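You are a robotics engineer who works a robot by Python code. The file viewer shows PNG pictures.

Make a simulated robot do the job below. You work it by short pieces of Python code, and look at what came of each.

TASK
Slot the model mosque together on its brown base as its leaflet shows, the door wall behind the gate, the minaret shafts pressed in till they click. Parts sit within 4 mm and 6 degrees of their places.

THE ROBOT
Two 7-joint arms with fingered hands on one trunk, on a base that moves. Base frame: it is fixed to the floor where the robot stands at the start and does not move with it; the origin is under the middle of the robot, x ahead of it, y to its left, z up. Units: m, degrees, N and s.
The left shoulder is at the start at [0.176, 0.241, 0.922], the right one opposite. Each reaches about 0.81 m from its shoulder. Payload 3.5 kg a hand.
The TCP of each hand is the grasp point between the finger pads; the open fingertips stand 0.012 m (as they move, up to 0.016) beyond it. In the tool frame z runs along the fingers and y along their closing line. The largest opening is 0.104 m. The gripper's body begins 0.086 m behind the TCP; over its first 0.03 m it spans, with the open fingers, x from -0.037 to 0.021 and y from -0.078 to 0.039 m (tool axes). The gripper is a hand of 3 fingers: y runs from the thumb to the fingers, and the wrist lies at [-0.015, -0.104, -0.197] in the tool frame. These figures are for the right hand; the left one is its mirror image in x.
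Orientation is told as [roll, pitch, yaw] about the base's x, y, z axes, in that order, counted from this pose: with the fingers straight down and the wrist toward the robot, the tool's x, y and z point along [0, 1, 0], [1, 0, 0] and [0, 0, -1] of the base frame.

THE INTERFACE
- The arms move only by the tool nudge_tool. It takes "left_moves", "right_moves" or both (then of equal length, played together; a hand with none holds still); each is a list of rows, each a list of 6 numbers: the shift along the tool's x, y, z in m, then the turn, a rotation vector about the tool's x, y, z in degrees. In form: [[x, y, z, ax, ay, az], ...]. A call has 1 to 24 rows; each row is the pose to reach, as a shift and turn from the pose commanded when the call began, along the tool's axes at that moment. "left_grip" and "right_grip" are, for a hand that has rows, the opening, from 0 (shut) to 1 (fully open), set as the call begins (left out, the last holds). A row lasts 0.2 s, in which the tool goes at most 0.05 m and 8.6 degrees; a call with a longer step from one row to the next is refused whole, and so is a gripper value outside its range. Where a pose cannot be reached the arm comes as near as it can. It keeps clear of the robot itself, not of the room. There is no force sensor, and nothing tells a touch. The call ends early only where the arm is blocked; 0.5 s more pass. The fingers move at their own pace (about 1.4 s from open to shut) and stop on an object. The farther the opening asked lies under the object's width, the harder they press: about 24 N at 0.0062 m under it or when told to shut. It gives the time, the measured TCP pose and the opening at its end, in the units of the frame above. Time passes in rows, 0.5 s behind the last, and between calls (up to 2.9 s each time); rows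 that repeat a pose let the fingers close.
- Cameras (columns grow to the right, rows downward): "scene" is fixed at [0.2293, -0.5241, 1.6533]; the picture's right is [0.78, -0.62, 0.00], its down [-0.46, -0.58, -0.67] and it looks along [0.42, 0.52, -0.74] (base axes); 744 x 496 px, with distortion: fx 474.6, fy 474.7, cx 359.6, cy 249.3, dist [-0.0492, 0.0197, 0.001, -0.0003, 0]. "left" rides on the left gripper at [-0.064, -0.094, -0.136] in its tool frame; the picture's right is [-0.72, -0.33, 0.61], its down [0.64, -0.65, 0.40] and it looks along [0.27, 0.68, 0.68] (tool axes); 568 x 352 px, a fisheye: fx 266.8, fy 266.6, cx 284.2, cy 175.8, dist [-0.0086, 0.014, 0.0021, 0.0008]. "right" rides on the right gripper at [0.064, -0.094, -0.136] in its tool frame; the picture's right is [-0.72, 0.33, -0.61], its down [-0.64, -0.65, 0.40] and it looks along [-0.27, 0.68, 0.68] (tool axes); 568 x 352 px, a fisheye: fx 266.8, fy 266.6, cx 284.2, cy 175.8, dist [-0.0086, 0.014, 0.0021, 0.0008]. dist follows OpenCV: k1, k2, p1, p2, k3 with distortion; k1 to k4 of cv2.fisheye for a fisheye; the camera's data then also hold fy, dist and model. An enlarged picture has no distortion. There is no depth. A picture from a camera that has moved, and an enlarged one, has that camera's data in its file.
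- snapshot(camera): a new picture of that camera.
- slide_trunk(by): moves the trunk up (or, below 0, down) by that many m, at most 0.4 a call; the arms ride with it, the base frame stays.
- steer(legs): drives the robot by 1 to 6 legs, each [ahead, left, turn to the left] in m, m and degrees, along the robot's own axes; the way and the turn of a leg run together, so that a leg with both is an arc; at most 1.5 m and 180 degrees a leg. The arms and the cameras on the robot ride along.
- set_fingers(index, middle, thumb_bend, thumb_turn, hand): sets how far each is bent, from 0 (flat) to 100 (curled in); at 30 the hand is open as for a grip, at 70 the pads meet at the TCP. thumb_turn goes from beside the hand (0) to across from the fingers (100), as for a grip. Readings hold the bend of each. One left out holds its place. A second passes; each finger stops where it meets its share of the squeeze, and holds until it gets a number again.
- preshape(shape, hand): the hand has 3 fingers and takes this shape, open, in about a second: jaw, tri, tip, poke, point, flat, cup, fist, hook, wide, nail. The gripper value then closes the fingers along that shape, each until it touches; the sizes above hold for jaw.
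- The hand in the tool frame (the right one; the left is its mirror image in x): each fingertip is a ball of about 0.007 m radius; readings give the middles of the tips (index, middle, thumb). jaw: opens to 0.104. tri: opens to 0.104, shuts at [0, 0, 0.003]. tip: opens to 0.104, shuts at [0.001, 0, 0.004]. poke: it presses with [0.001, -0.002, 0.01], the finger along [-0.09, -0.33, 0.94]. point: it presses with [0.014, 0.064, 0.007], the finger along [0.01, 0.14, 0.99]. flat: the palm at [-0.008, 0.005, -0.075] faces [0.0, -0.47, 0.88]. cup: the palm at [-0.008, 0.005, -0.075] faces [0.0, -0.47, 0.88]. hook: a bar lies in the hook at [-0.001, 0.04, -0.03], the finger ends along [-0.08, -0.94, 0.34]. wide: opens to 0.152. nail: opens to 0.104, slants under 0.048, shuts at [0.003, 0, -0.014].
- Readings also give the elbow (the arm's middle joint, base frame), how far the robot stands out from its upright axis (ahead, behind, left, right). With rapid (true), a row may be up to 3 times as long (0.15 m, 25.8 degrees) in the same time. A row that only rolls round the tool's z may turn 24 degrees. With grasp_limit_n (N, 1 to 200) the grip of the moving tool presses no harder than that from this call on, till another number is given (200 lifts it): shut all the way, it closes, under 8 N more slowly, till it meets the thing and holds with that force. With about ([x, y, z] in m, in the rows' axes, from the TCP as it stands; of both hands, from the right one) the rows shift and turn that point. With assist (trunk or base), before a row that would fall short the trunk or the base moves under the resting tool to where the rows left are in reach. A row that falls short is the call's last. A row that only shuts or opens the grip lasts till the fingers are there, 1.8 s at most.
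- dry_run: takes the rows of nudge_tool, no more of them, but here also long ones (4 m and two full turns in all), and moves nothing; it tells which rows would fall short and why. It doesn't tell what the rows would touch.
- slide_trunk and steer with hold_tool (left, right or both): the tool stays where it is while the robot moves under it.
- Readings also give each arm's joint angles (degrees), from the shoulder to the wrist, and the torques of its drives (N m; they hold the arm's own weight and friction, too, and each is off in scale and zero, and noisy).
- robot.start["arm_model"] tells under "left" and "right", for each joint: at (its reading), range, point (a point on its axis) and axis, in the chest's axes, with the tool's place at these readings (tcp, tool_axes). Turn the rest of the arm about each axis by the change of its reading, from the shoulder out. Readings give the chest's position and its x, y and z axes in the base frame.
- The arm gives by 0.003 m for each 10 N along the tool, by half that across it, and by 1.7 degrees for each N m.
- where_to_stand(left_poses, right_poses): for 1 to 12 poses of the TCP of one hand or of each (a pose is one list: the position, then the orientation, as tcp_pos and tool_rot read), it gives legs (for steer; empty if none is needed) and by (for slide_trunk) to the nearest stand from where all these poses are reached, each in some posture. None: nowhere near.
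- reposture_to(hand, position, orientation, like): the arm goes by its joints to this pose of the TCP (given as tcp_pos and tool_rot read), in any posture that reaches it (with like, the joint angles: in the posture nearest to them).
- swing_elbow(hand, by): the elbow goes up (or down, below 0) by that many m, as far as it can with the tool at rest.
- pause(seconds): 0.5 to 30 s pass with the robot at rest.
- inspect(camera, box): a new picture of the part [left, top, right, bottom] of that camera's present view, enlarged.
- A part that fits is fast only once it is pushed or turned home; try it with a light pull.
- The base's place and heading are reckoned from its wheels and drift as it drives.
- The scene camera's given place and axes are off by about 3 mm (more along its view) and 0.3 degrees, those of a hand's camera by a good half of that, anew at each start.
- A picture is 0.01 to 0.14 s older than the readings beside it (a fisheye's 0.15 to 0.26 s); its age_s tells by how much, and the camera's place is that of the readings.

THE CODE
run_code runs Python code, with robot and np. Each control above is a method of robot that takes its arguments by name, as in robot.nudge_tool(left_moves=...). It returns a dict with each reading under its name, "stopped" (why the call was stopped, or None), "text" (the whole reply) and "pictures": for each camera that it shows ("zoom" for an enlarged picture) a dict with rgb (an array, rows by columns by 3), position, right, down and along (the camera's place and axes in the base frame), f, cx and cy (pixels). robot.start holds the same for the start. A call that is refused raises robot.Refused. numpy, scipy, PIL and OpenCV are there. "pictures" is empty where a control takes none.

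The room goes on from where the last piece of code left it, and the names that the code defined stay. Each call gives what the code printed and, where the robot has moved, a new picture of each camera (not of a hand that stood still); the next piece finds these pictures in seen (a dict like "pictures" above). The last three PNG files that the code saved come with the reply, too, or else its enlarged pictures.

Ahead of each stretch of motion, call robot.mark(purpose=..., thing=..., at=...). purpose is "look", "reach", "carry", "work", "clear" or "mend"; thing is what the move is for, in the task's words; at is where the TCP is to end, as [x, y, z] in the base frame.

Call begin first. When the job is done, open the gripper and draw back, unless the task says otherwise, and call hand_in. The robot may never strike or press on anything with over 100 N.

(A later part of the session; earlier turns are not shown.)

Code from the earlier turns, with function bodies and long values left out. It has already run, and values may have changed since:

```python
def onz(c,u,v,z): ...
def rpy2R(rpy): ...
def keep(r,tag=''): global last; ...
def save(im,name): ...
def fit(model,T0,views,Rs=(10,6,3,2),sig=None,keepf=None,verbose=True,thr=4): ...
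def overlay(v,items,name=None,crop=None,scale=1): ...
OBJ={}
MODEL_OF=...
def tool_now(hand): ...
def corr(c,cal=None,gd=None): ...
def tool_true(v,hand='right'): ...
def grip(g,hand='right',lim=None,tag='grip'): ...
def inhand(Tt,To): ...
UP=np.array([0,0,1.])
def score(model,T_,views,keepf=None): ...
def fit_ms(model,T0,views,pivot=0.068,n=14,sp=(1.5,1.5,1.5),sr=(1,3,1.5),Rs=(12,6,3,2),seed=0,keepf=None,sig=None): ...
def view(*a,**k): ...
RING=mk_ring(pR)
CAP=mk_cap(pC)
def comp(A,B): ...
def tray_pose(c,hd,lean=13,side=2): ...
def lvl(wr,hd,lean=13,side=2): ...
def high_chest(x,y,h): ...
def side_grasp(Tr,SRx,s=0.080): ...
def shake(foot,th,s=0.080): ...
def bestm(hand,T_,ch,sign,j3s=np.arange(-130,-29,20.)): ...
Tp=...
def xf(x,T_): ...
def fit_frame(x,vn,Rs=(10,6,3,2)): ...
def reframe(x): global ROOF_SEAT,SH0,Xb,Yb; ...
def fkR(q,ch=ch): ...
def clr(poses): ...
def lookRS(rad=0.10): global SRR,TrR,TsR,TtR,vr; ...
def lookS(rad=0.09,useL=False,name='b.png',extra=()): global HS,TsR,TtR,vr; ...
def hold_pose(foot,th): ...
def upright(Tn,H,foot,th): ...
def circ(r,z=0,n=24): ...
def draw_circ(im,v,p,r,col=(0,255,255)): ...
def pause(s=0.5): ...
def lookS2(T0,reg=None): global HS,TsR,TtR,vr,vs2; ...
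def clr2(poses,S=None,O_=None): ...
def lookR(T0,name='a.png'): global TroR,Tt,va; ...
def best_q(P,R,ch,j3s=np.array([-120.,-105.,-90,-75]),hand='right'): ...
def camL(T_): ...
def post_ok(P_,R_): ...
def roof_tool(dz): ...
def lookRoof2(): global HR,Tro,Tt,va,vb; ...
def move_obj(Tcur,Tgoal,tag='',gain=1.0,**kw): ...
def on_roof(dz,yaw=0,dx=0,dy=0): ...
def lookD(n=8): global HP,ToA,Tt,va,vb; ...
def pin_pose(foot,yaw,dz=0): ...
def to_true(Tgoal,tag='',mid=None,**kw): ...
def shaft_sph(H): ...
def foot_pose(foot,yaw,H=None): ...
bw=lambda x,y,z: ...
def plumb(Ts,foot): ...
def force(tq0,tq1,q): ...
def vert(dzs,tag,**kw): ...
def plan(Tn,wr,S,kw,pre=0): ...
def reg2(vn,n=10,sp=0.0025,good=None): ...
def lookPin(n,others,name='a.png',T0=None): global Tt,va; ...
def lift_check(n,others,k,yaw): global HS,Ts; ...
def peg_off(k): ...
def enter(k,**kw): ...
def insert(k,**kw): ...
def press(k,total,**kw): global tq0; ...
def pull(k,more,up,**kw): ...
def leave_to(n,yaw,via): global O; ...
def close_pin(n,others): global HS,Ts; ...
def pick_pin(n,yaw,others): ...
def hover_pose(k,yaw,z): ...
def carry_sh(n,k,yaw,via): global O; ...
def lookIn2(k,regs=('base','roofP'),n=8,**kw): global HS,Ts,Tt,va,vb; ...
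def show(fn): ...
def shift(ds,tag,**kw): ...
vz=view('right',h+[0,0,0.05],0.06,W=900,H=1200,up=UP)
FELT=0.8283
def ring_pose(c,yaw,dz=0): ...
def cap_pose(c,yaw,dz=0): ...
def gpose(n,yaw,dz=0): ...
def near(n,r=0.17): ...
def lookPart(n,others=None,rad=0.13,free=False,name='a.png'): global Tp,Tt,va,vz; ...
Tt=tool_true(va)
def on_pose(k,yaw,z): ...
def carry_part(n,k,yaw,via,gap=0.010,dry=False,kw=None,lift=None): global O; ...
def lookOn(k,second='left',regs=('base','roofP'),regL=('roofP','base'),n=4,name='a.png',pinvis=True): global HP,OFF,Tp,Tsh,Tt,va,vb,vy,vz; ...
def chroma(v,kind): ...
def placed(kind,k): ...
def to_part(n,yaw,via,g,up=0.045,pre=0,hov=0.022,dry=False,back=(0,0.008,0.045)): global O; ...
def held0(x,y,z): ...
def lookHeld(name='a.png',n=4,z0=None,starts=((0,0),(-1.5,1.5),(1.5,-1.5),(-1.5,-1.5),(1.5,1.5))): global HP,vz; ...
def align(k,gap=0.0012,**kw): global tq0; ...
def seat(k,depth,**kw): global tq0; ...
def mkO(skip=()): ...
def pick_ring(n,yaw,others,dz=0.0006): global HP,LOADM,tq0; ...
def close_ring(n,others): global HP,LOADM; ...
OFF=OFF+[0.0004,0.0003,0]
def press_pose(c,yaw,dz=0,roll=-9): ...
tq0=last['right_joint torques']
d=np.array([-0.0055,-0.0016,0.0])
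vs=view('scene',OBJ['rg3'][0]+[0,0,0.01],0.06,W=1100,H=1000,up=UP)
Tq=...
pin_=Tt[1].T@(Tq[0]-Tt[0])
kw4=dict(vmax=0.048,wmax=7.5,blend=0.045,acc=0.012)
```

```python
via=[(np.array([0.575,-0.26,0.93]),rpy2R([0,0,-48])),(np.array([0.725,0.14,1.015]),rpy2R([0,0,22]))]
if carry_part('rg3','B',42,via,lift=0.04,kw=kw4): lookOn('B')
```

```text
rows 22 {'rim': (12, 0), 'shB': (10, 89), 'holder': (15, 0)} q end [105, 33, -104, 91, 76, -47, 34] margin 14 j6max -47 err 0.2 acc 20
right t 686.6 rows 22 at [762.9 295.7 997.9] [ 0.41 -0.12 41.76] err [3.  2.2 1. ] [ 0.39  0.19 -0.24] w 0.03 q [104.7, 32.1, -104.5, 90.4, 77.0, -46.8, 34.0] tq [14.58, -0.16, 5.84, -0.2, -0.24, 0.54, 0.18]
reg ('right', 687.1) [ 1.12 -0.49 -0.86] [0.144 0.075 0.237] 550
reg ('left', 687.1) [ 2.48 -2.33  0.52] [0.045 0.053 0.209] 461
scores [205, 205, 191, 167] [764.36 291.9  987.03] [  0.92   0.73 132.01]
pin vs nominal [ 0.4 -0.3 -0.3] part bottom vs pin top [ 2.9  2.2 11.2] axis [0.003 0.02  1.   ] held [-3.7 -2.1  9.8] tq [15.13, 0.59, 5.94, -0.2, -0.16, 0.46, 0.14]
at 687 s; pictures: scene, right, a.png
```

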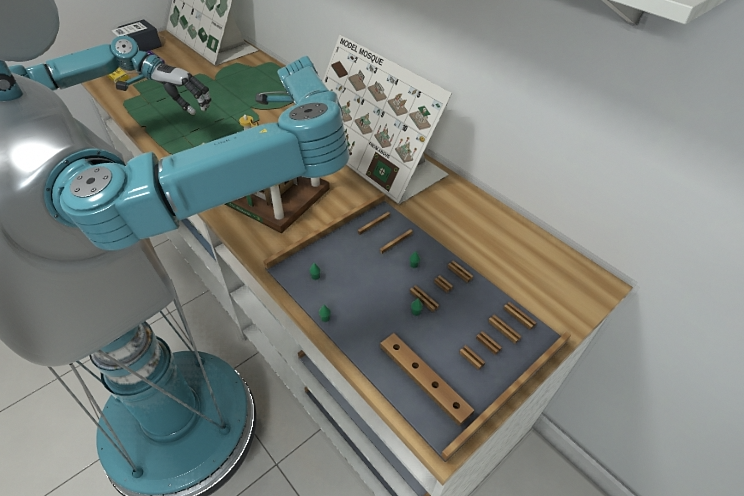

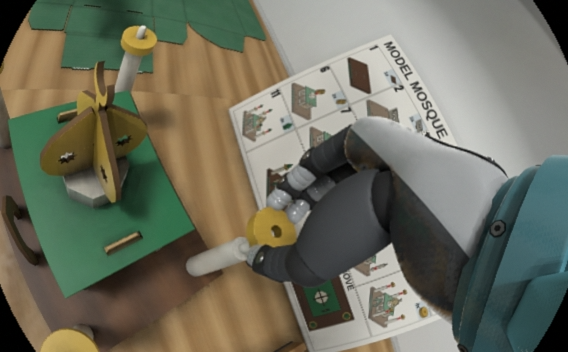

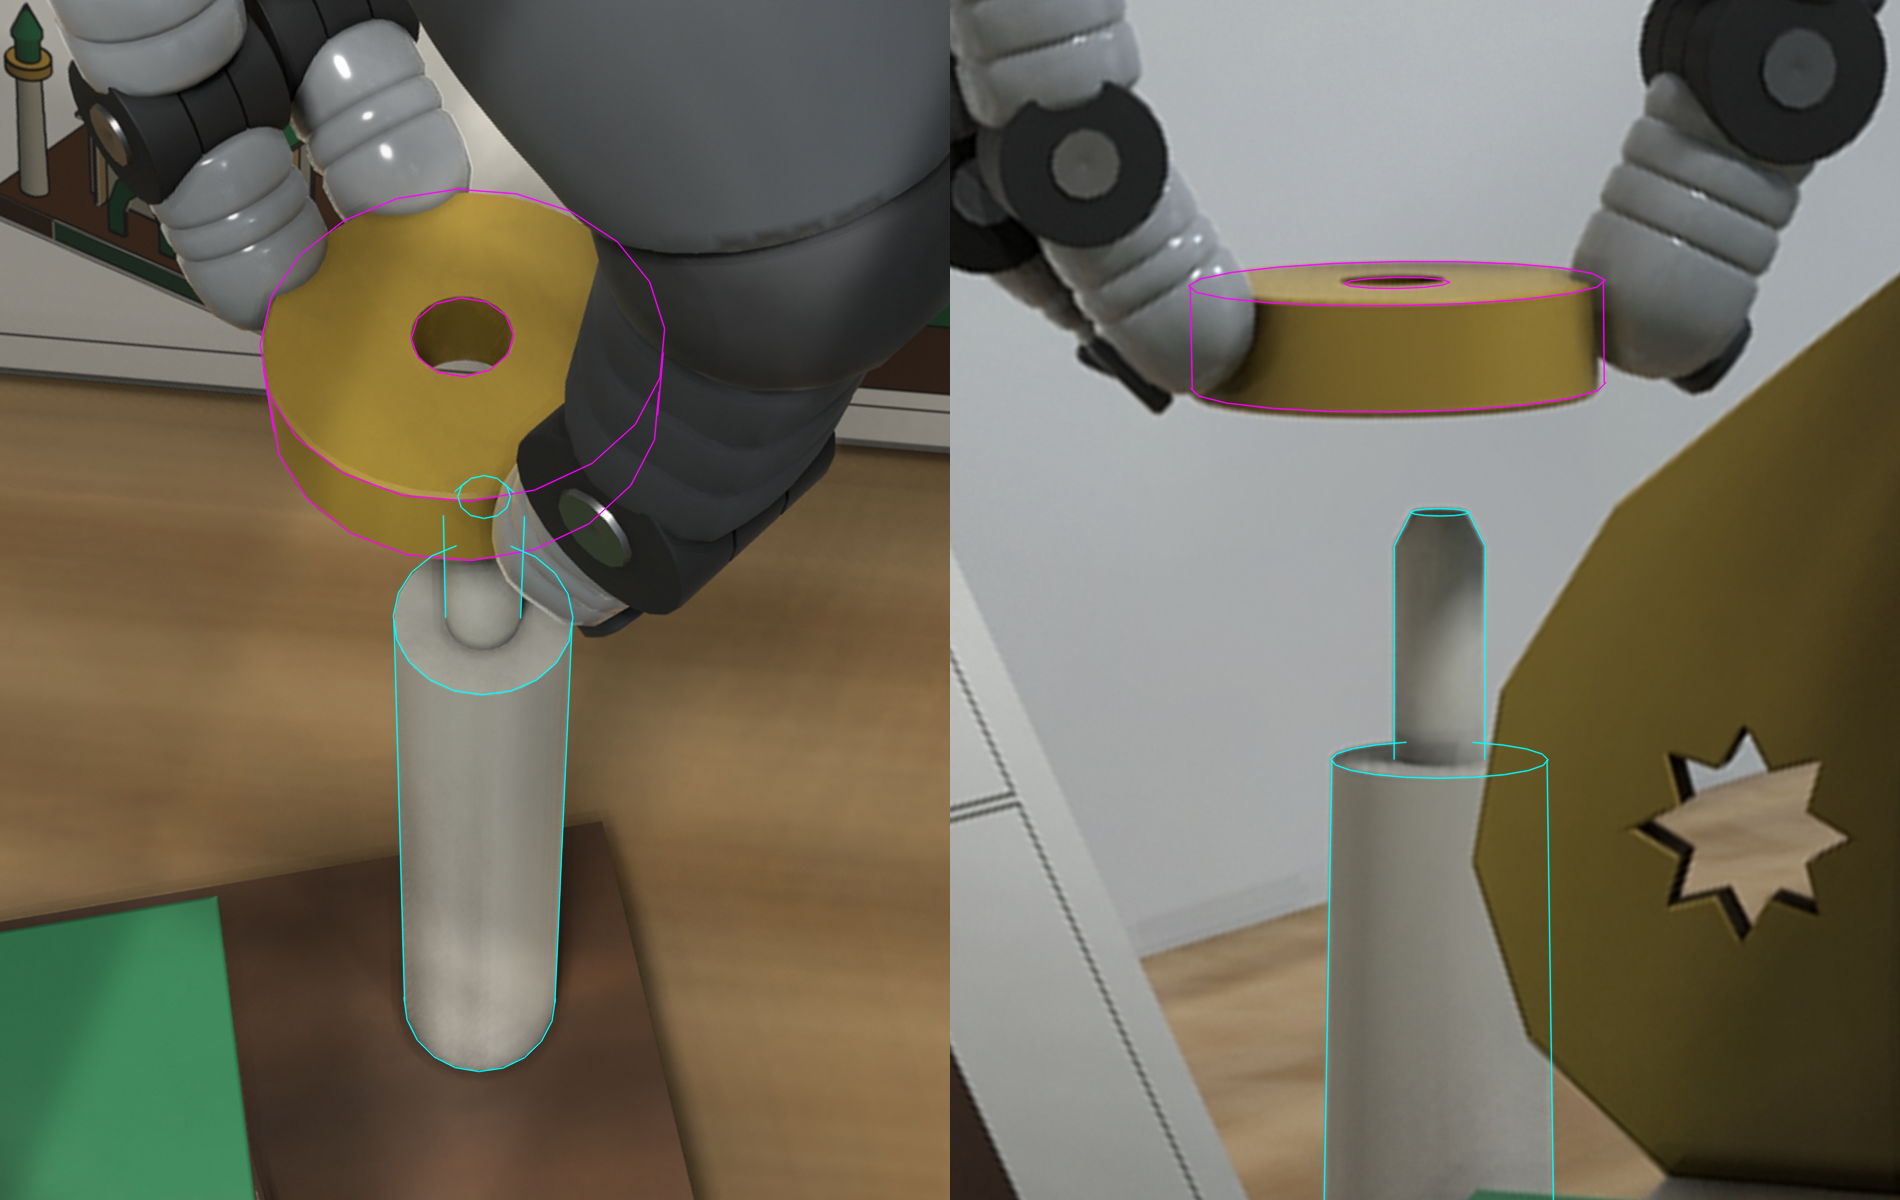

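```python
OFF=OFF+[0.0002,0.0,-0.0003]
if align('B',gap=0.0016): seat('B',0.0213)
```

```text
align B t 688.1 tcp [0.7592, 0.2945, 0.9904] tips [[0.0058, 0.0203, 0.0037], [-0.0108, 0.0214, 0.0036], [-0.0001, -0.023, 0.0026]] force [ 0.4  0.4 -0.8]
reg ('right', 688.6) [ 1.61 -0.91 -1.33] [ 0.13  -0.021  0.081] 455
reg ('left', 688.6) [ 2.46 -2.08  0.58] [0.053 0.05  0.205] 471
scores [213, 213, 213, 212] [761.38 289.62 978.61] [  0.89   0.72 131.97]
pin vs nominal [ 0.4 -0.4 -0.2] part bottom vs pin top [-0.1 -0.   2.7] axis [0.003 0.02  1.   ] held [-3.7 -2.3  9.5] tq [14.91, -0.12, 5.99, -0.37, -0.18, 0.46, 0.14]
seat B t 690.0 tcp [0.7581, 0.2938, 0.9666] tips [[0.0058, 0.0203, 0.0037], [-0.0108, 0.0214, 0.0036], [-0.0001, -0.023, 0.0026]] force [-0.3  0.  -0.5]
reg ('right', 690.5) [ 2.1  -0.2  -0.66] [0.151 0.105 0.063] 451
reg ('left', 690.5) [ 2.58 -2.41  0.36] [0.053 0.031 0.225] 435
scores [147, 147, 147, 147] [761.02 289.18 954.78] [  1.02   0.71 132.  ]
pin vs nominal [ 0.4 -0.3 -0.7] part bottom vs pin top [ -0.4  -0.6 -20.6] axis [0.005 0.021 1.   ] held [-3.8 -2.3  9.6] tq [14.59, 0.53, 5.75, -0.08, -0.15, 0.42, 0.14]
at 691 s; pictures: scene, right, a.png
```

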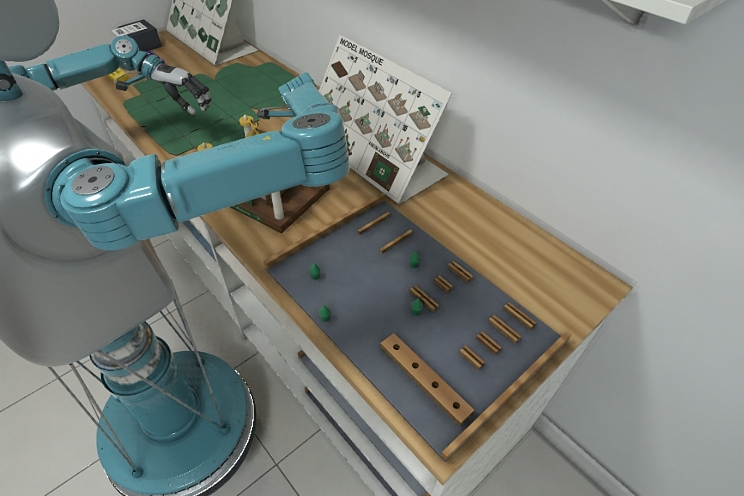

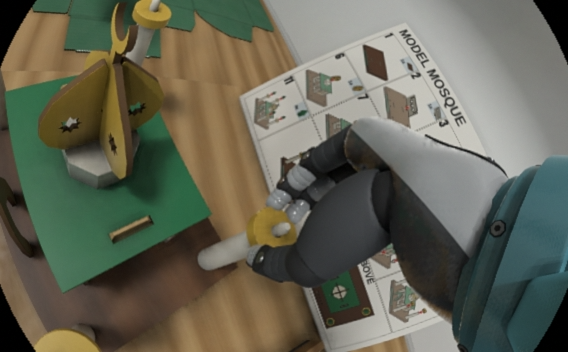

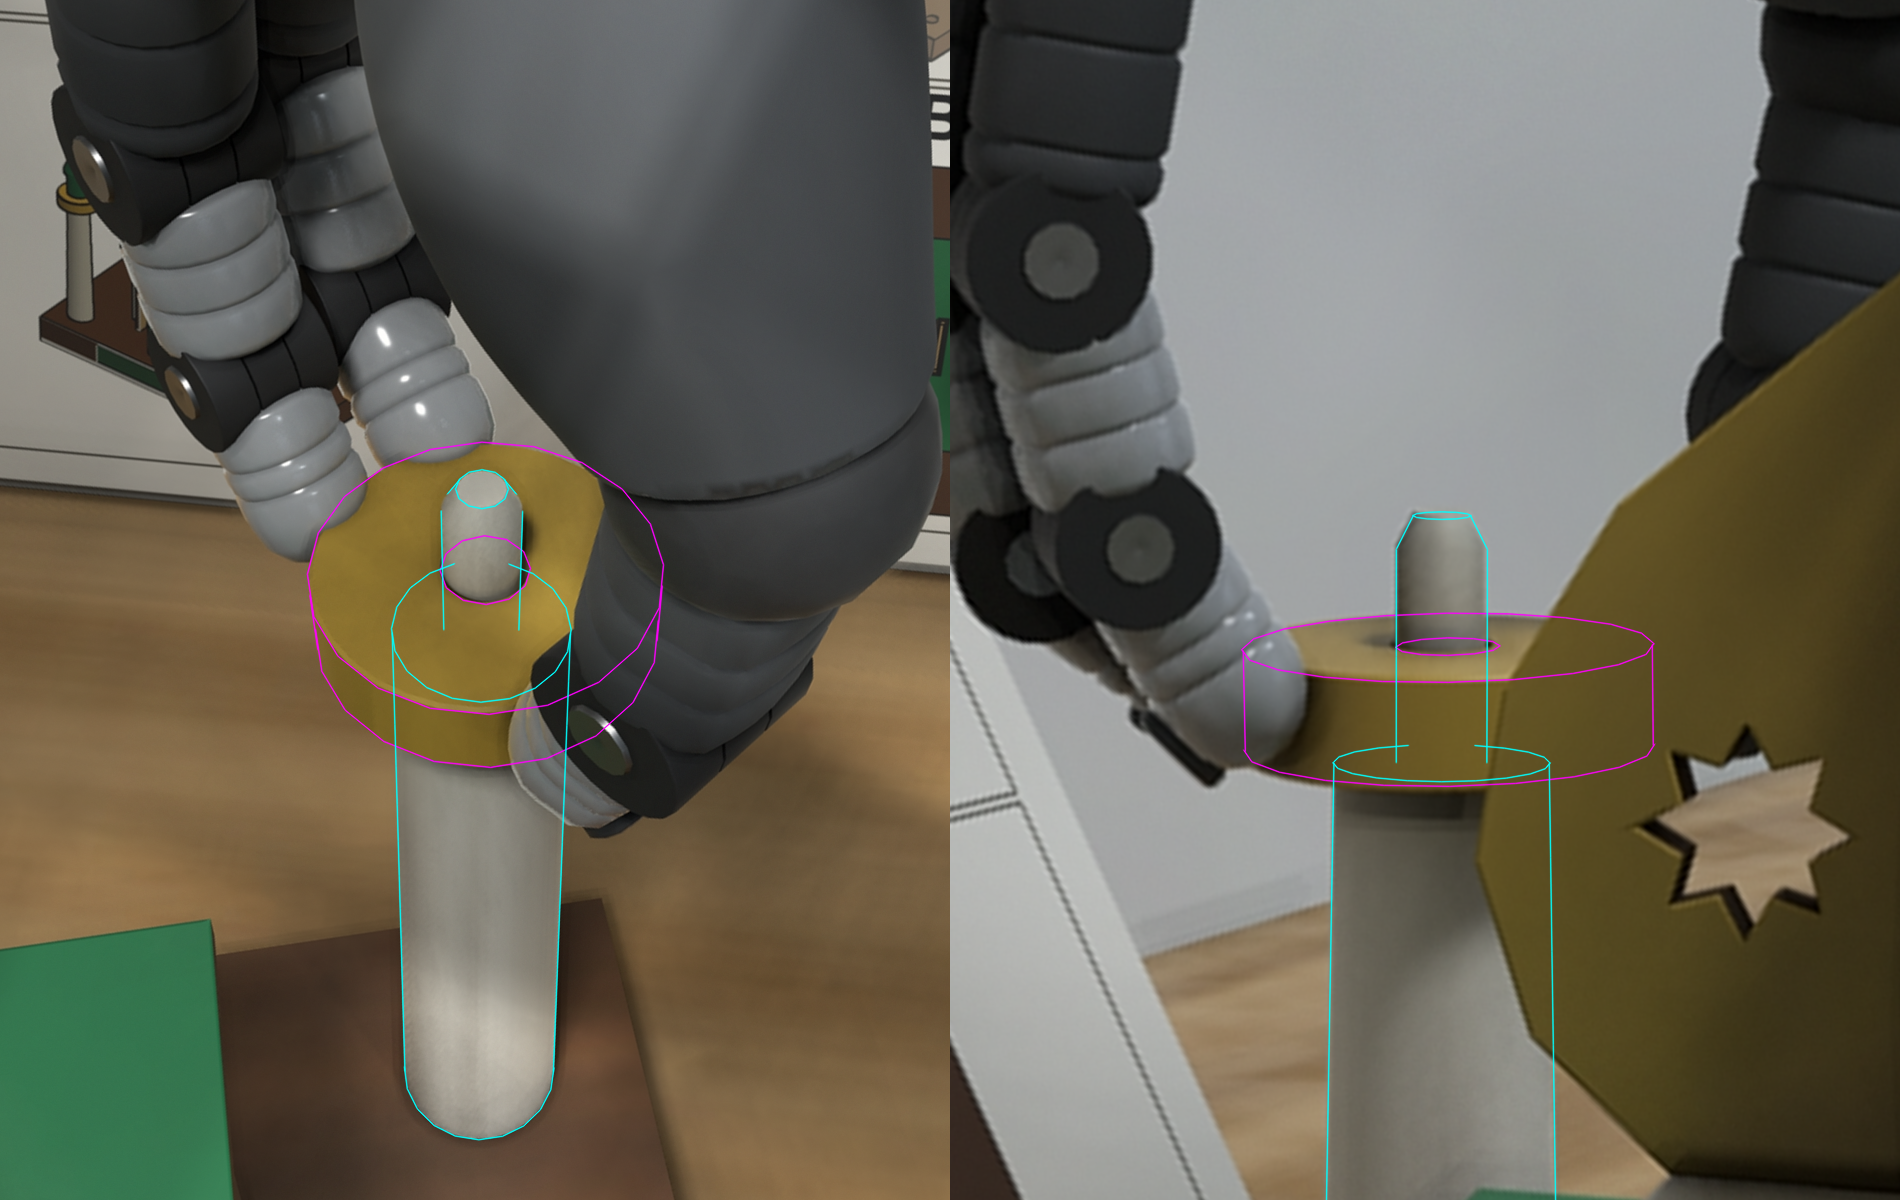

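```python
robot.mark(purpose='clear',thing='yellow ring',at=[float(x) for x in tool_now('right')[0]+[0,0,0.05]])
grip(0.46);lookOn('B');placed('rg','B')
CXY=np.array([-0.0016,-0.0005,0.0])
def cap_pose(c,yaw,dz=0):
    R_=rpy2R([0,0,yaw]);return np.array(c)+[0,0,0.0137+dz]-R_@CXY,R_
vs=view('scene',[0.70,-0.13,0.84],0.11,W=1300,H=1100,up=UP);vs['occ']=False
save(overlay(vs,[(MODEL_OF[k],OBJ[k],(0,255,0)) for k in ['cp0','cp1']]),'b.png')
via=[(np.array([0.765,0.14,1.0]),rpy2R([0,0,36]))]
to_part('cp0',30,via,0.46,hov=0.038,dry=True,back=(0,0.006,0.04))
```

```text
t 691.9 w 0.0466 [52.0, 52.0, 53.0, 100.0] [[0.0057, 0.0305, 0.0038], [-0.0109, 0.0308, 0.0039], [0.0004, -0.0311, 0.0031]] [0.7579, 0.2937, 0.9665] [0.5, 0.0, 41.9]
reg ('right', 691.9) [ 1.93 -0.14 -0.7 ] [0.116 0.094 0.063] 452
reg ('left', 691.9) [ 2.48 -2.1   0.62] [0.057 0.051 0.202] 455
scores [185, 185, 185, 185] [761.04 288.93 954.78] [  0.48   0.44 132.01]
pin vs nominal [ 0.3 -0.4 -0.5] part bottom vs pin top [ -0.3  -0.8 -20.8] axis [0.001 0.011 1.   ] held [-4.  -2.4  9.3] tq [14.95, -0.01, 5.95, -0.01, -0.19, 0.46, 0.15]
rows 14 {'cp0': (21, 89), 'shB': (16, 0), 'rgB': (6, 0), 'ghold': (42, 89)} q end [90, 71, -107, 80, 105, -30, -20] margin 39 j6max -30 err 0.2 acc 28
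not run {'rgB': (6, 0)}
at 692 s; pictures: scene, right, a.png, b.png
```

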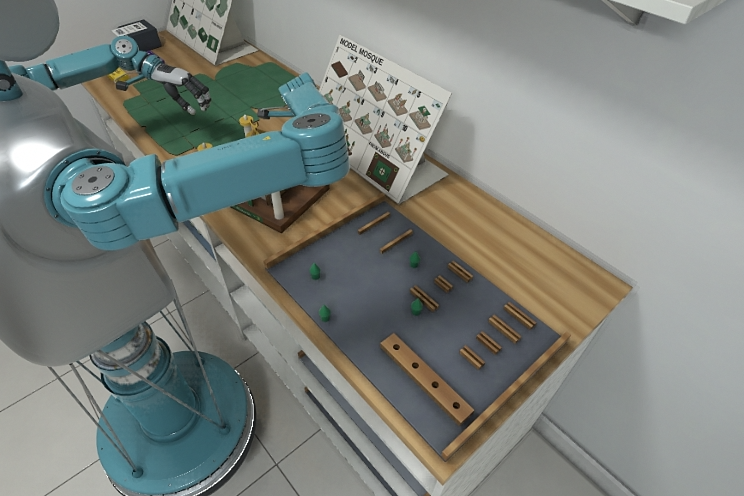

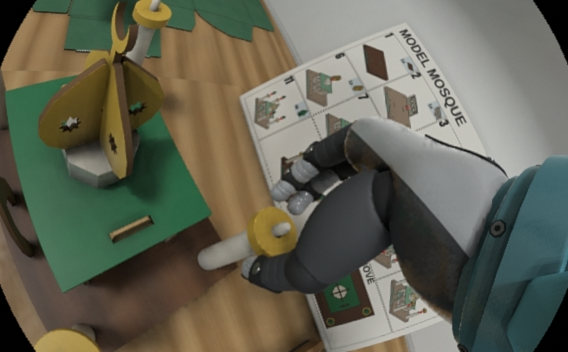

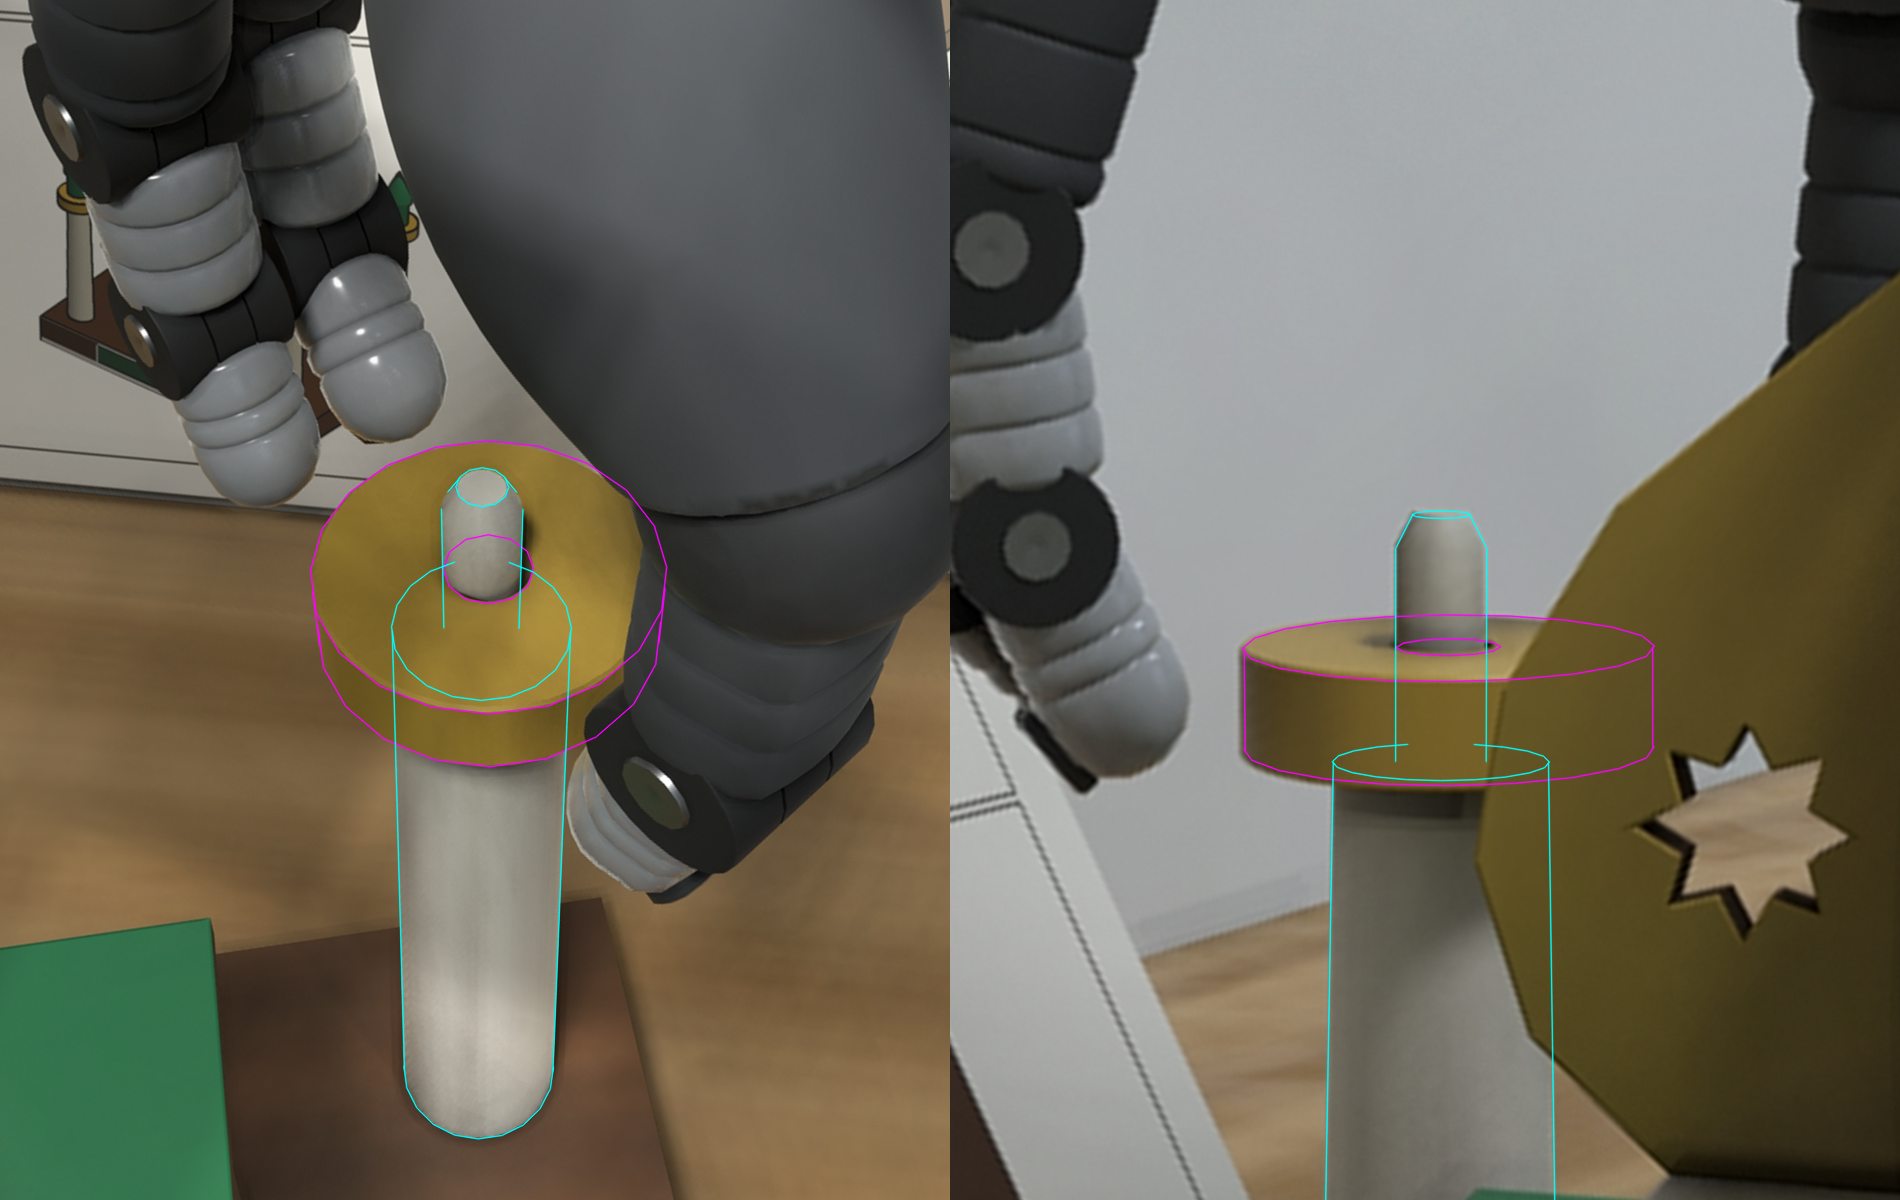

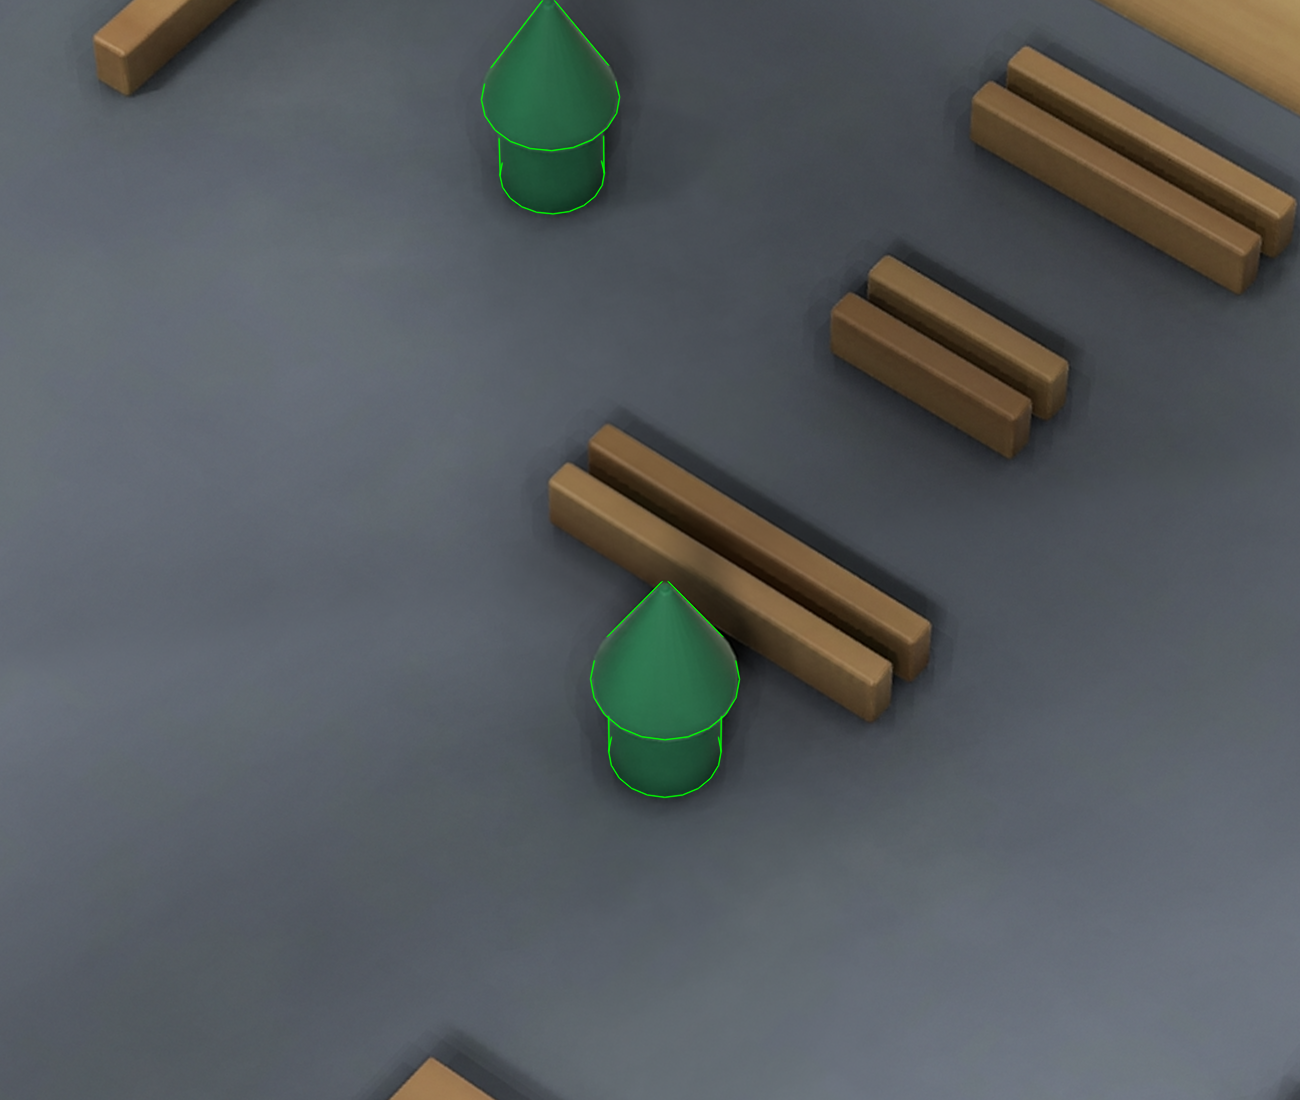

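```python
c=corr(vs);print([np.round(onz(c,*px,FELT),4).tolist() for px in [(871,722),(550,525)]],np.round(onz(c,871,680,FELT+0.012),4),np.round(onz(c,871,680,FELT+0.014),4))
if to_part('cp0',30,via,0.46,hov=0.038,back=(0,0.006,0.04)): lookPart('cp0',others=['cp0','cp1','cp2'],rad=0.17)
```

```text
[[0.7107, -0.1872, 0.8283], [0.7097, -0.1187, 0.8283]] [ 0.7105 -0.187   0.8403] [ 0.7093 -0.1878  0.8423]
rows 14 {'cp0': (21, 89), 'shB': (16, 0), 'rgB': (6, 0), 'ghold': (42, 89)} q end [90, 71, -107, 80, 105, -30, -20] margin 39 j6max -30 err 0.2 acc 28
right t 695.2 rows 14 at [772.1 -67.2 883. ] [-0.33 -0.09 30.04] err [ 0.5 -0.2  3. ] [-0.25 -0.24  0.04] w 0.0467 q [90.8, 71.3, -107.7, 81.0, 104.2, -30.3, -19.6] tq [10.41, 1.85, 5.26, 0.25, 0.07, 0.58, 0.16]
reg ('right', 695.7) [ 0.16  0.05 -1.83] [ 0.004 -0.003  0.   ] 32
scores [99, 99, 99, 99, 99, 99] [771.31 -68.63 829.52] [ 0.   -0.   -1.35]
in tool [-0.2 -1.5 51.5] off [-0.7 -0.   1.2] axis [-0. -0.  1.] tool [772.3 -67.4 881. ] [-0.36 -0.08 30.02]
at 696 s; pictures: scene, right, a.png
```

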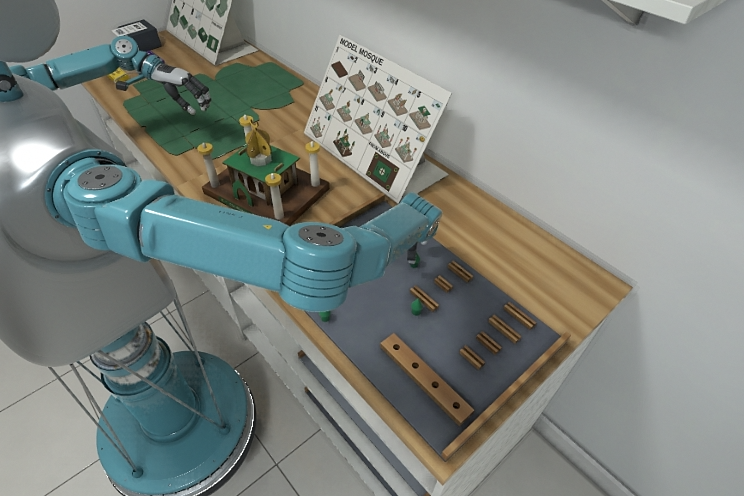

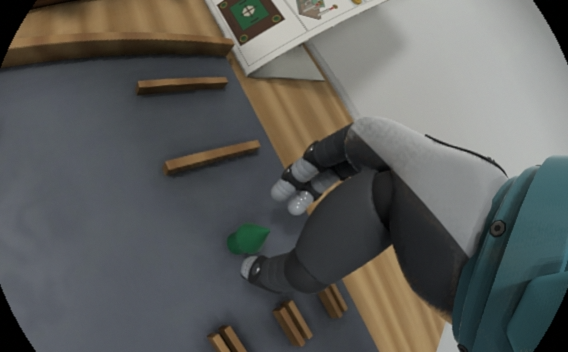

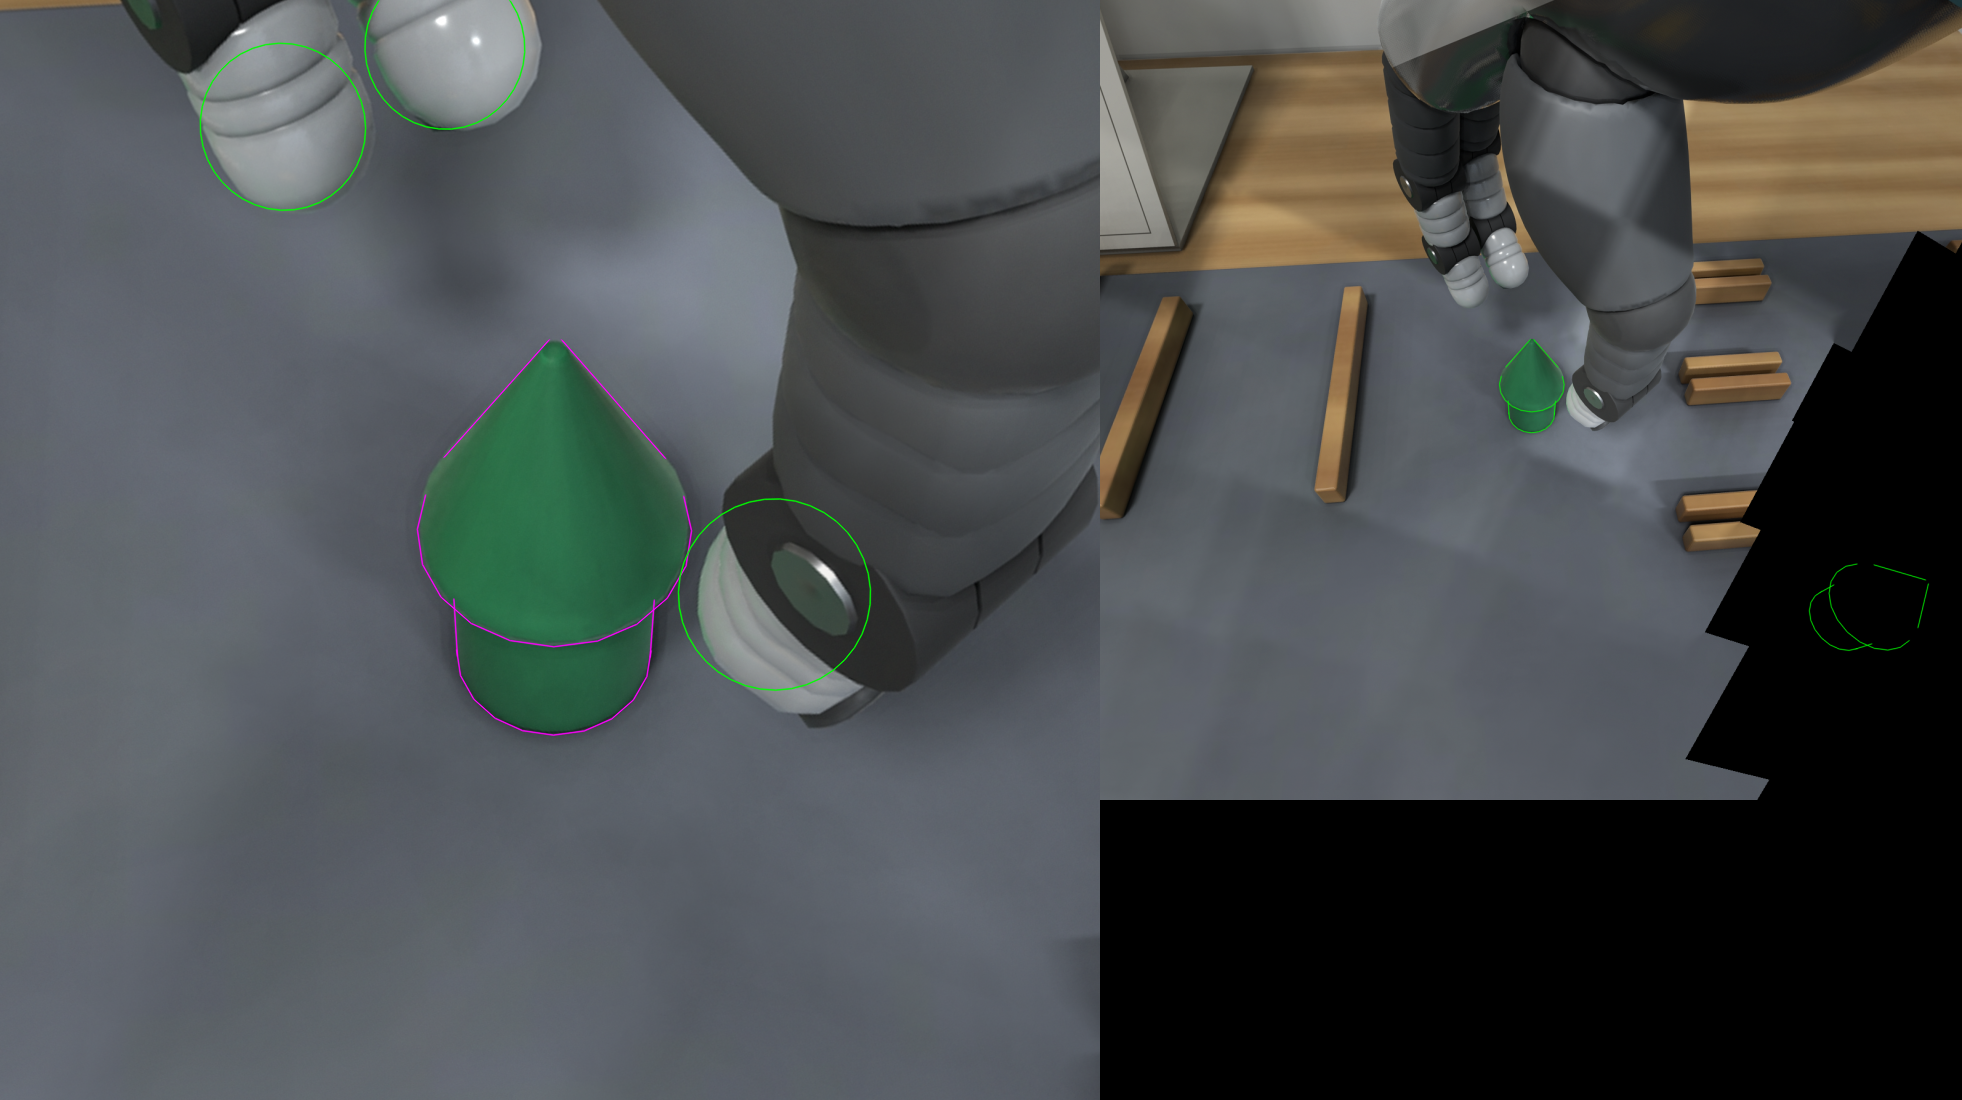

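```python
def down_cap(n,yaw,others,g=None):
    global tq0
    tq0=last['right_joint torques'];G_=cap_pose((Tp[0]+OBJ[n][0])/2,yaw)
    to_true(G_,'down '+n,mid=[(G_[0]+[0,0,0.026],G_[1])],vmax=0.010,acc=0.004,rg=g);pause()
    lookPart(n,others=others,rad=0.16);print(last['right_fingertips'])
down_cap('cp0',30,['cp0'],0.34)
```

```text
right t 697.1 rows 6 at [771.3 -68.1 841.9] [ 0.24  0.08 30.08] err [ 0.2 -1.1 -2.5] [0.17 0.19 0.08] w 0.0355 q [83.9, 68.5, -106.1, 76.5, 109.0, -26.1, -25.2] tq [10.34, 2.36, 5.43, -0.1, 0.21, 0.54, 0.13]
reg ('right', 697.6) [ 0.41  0.29 -1.2 ] [-0.01   0.005  0.001] 41
scores [118, 118, 118, 118, 118, 118] [771.98 -68.61 828.34] [ 0.   -0.   -1.35]
in tool [-0.9 -0.4 12.6] off [ 0. -0.  0.] axis [-0. -0.  1.] tool [771.9 -67.7 841. ] [ 0.21  0.07 30.11]
[[0.0058, 0.0249, 0.0041], [-0.011, 0.025, 0.0044], [-0.0002, -0.0267, 0.0029]]
at 698 s; pictures: scene, right, a.png
```

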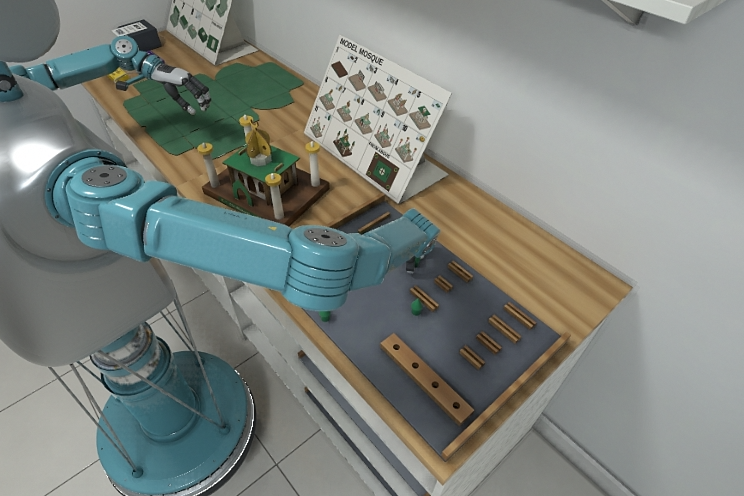

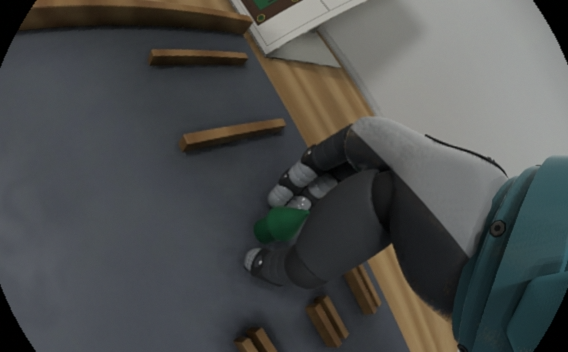

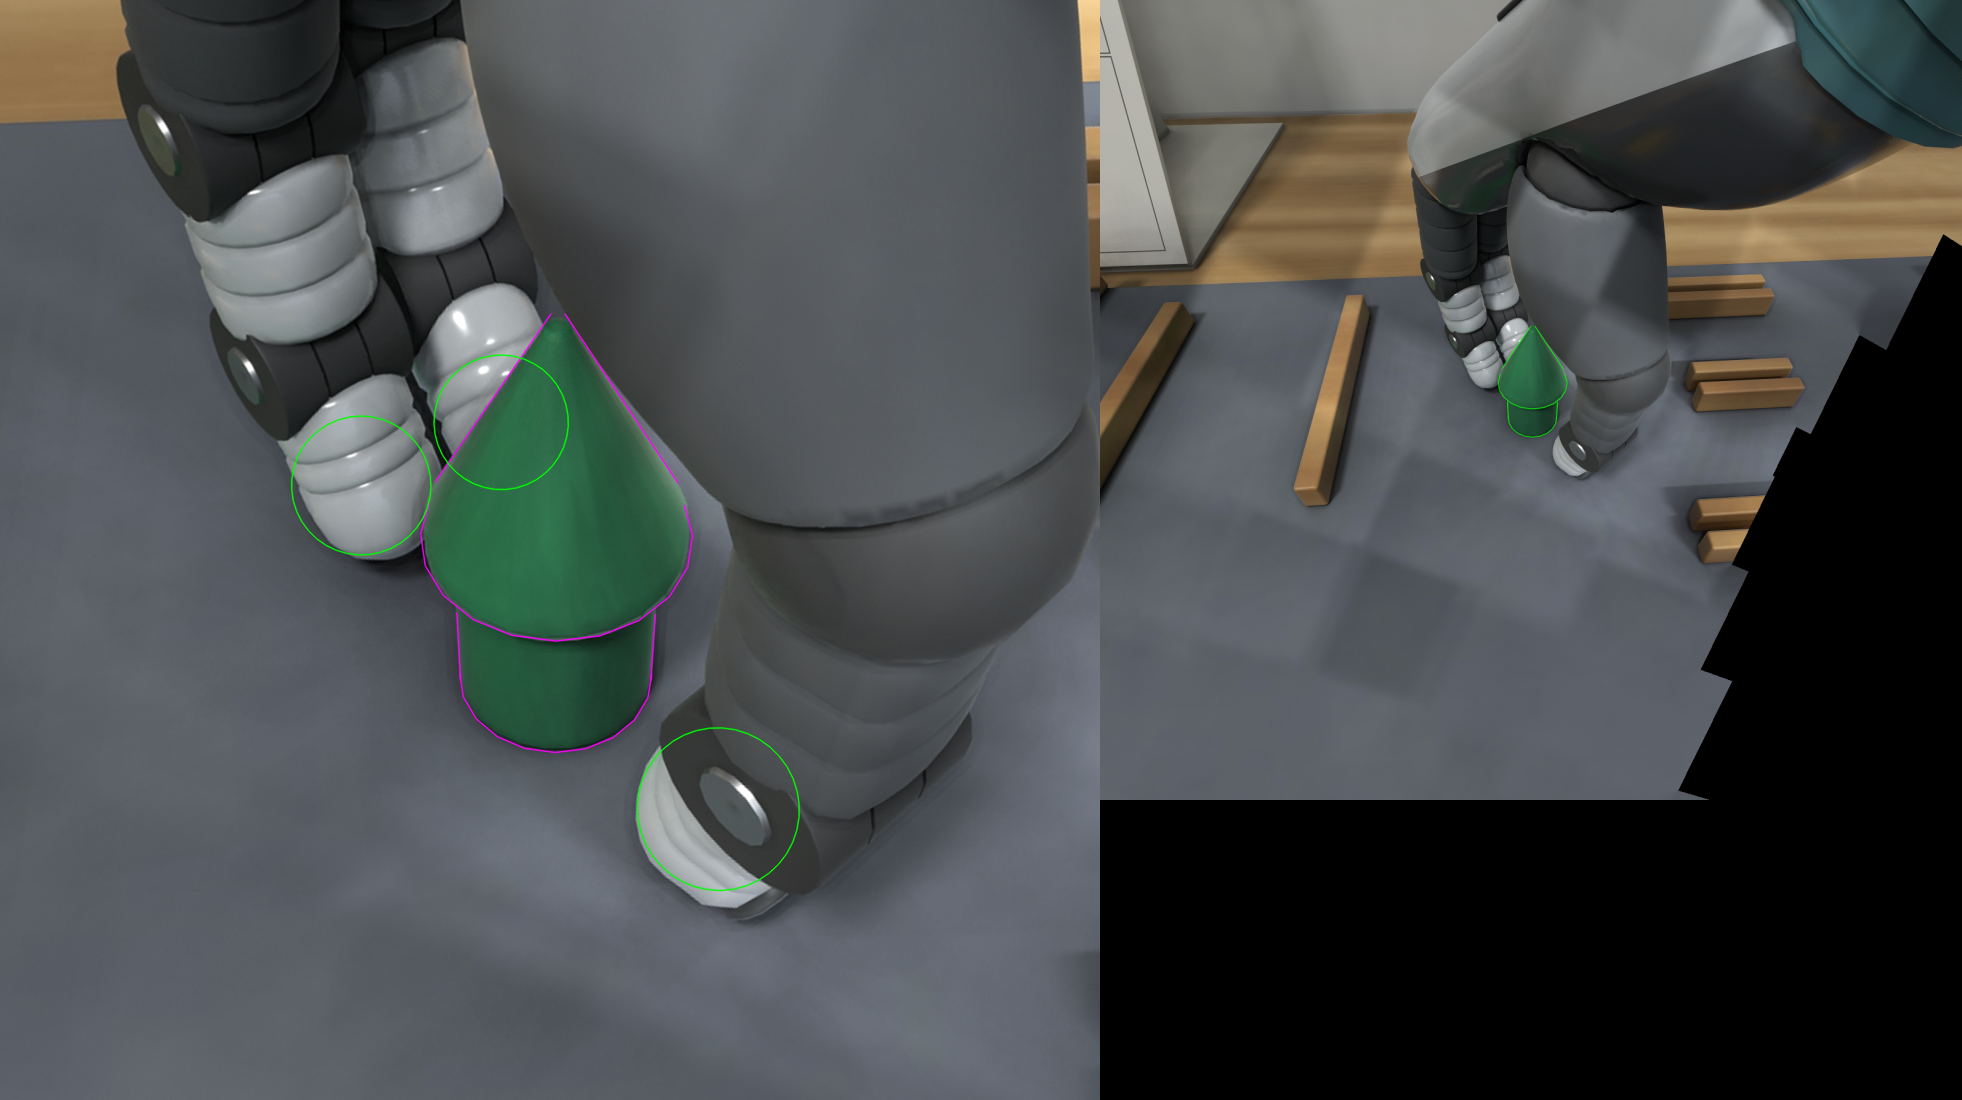

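```python
r=keep(robot.nudge_tool(right_moves=[[0.0004,-0.0007,0,0,0,0]]*5,right_grip=0.09,grasp_limit_n=2.5),'grip cap');print(r['clock'],r['right_fingertips'],r['right_width'])
pause();print(last['right_fingertips'],last['right_width'])
LOADM=CAP;HP=held0(-1.6,0.2,12.6)
def lookHeld(name='a.png',starts=((0,0),(-1.5,1.5),(1.5,-1.5),(-1.5,-1.5),(1.5,1.5))):
    global HP,vz
    Tn=tool_now('right');Te=comp(Tn,HP)
    vz=view('right',Te[0]+[0,0,0.018],0.045,W=1000,H=1000,up=UP);vz['occ']=False;Tq=tool_true(vz);vc=chroma(vz,'y' if LOADM is RING else 'g');out=[]
    for dx,dy in starts:
        T_=fit(LOADM,comp(Tq,(HP[0]+[dx/1000,dy/1000,0],HP[1])),[vz,vc],Rs=(20,10,5,3,2),sig=(3,3,0.5,3,3,0.01),verbose=False)
        T_=fit(LOADM,T_,[vz,vc],Rs=(5,3,2),sig=(2,2,0.3,4,4,0.01),verbose=False);out.append((score(LOADM,T_,[vz,vc]),T_))
    out.sort(key=lambda t:-t[0]);T_=out[0][1]
    HP=inhand(Tq,T_);print('scores',[round(o[0]) for o in out],'held',np.round(HP[0]*1000,1),'axis',np.round(HP[1][:,2],3),last['right_fingertips'])
    vs=view('scene',Te[0]+[0,0,0.02],0.045,W=900,H=1000,up=UP)
    save(np.hstack([overlay(vz,[(LOADM,T_,(255,0,255))]),vs['rgb']]),name)
lookHeld()
```

```text
699.2 [[0.0062, 0.0121, 0.0041], [-0.0108, 0.0133, 0.0044], [0.0005, -0.0155, 0.0025]] 0.014
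[[0.0062, 0.0121, 0.0041], [-0.0108, 0.0133, 0.0044], [0.0005, -0.0155, 0.0025]] 0.014
scores [120, 119, 102, 98, 74] held [-2.6 -2.4 12.6] axis [-0.006  0.032 -0.999] [[0.0062, 0.0121, 0.0041], [-0.0108, 0.0133, 0.0044], [0.0005, -0.0155, 0.0025]]
at 700 s; pictures: scene, right, a.png
```

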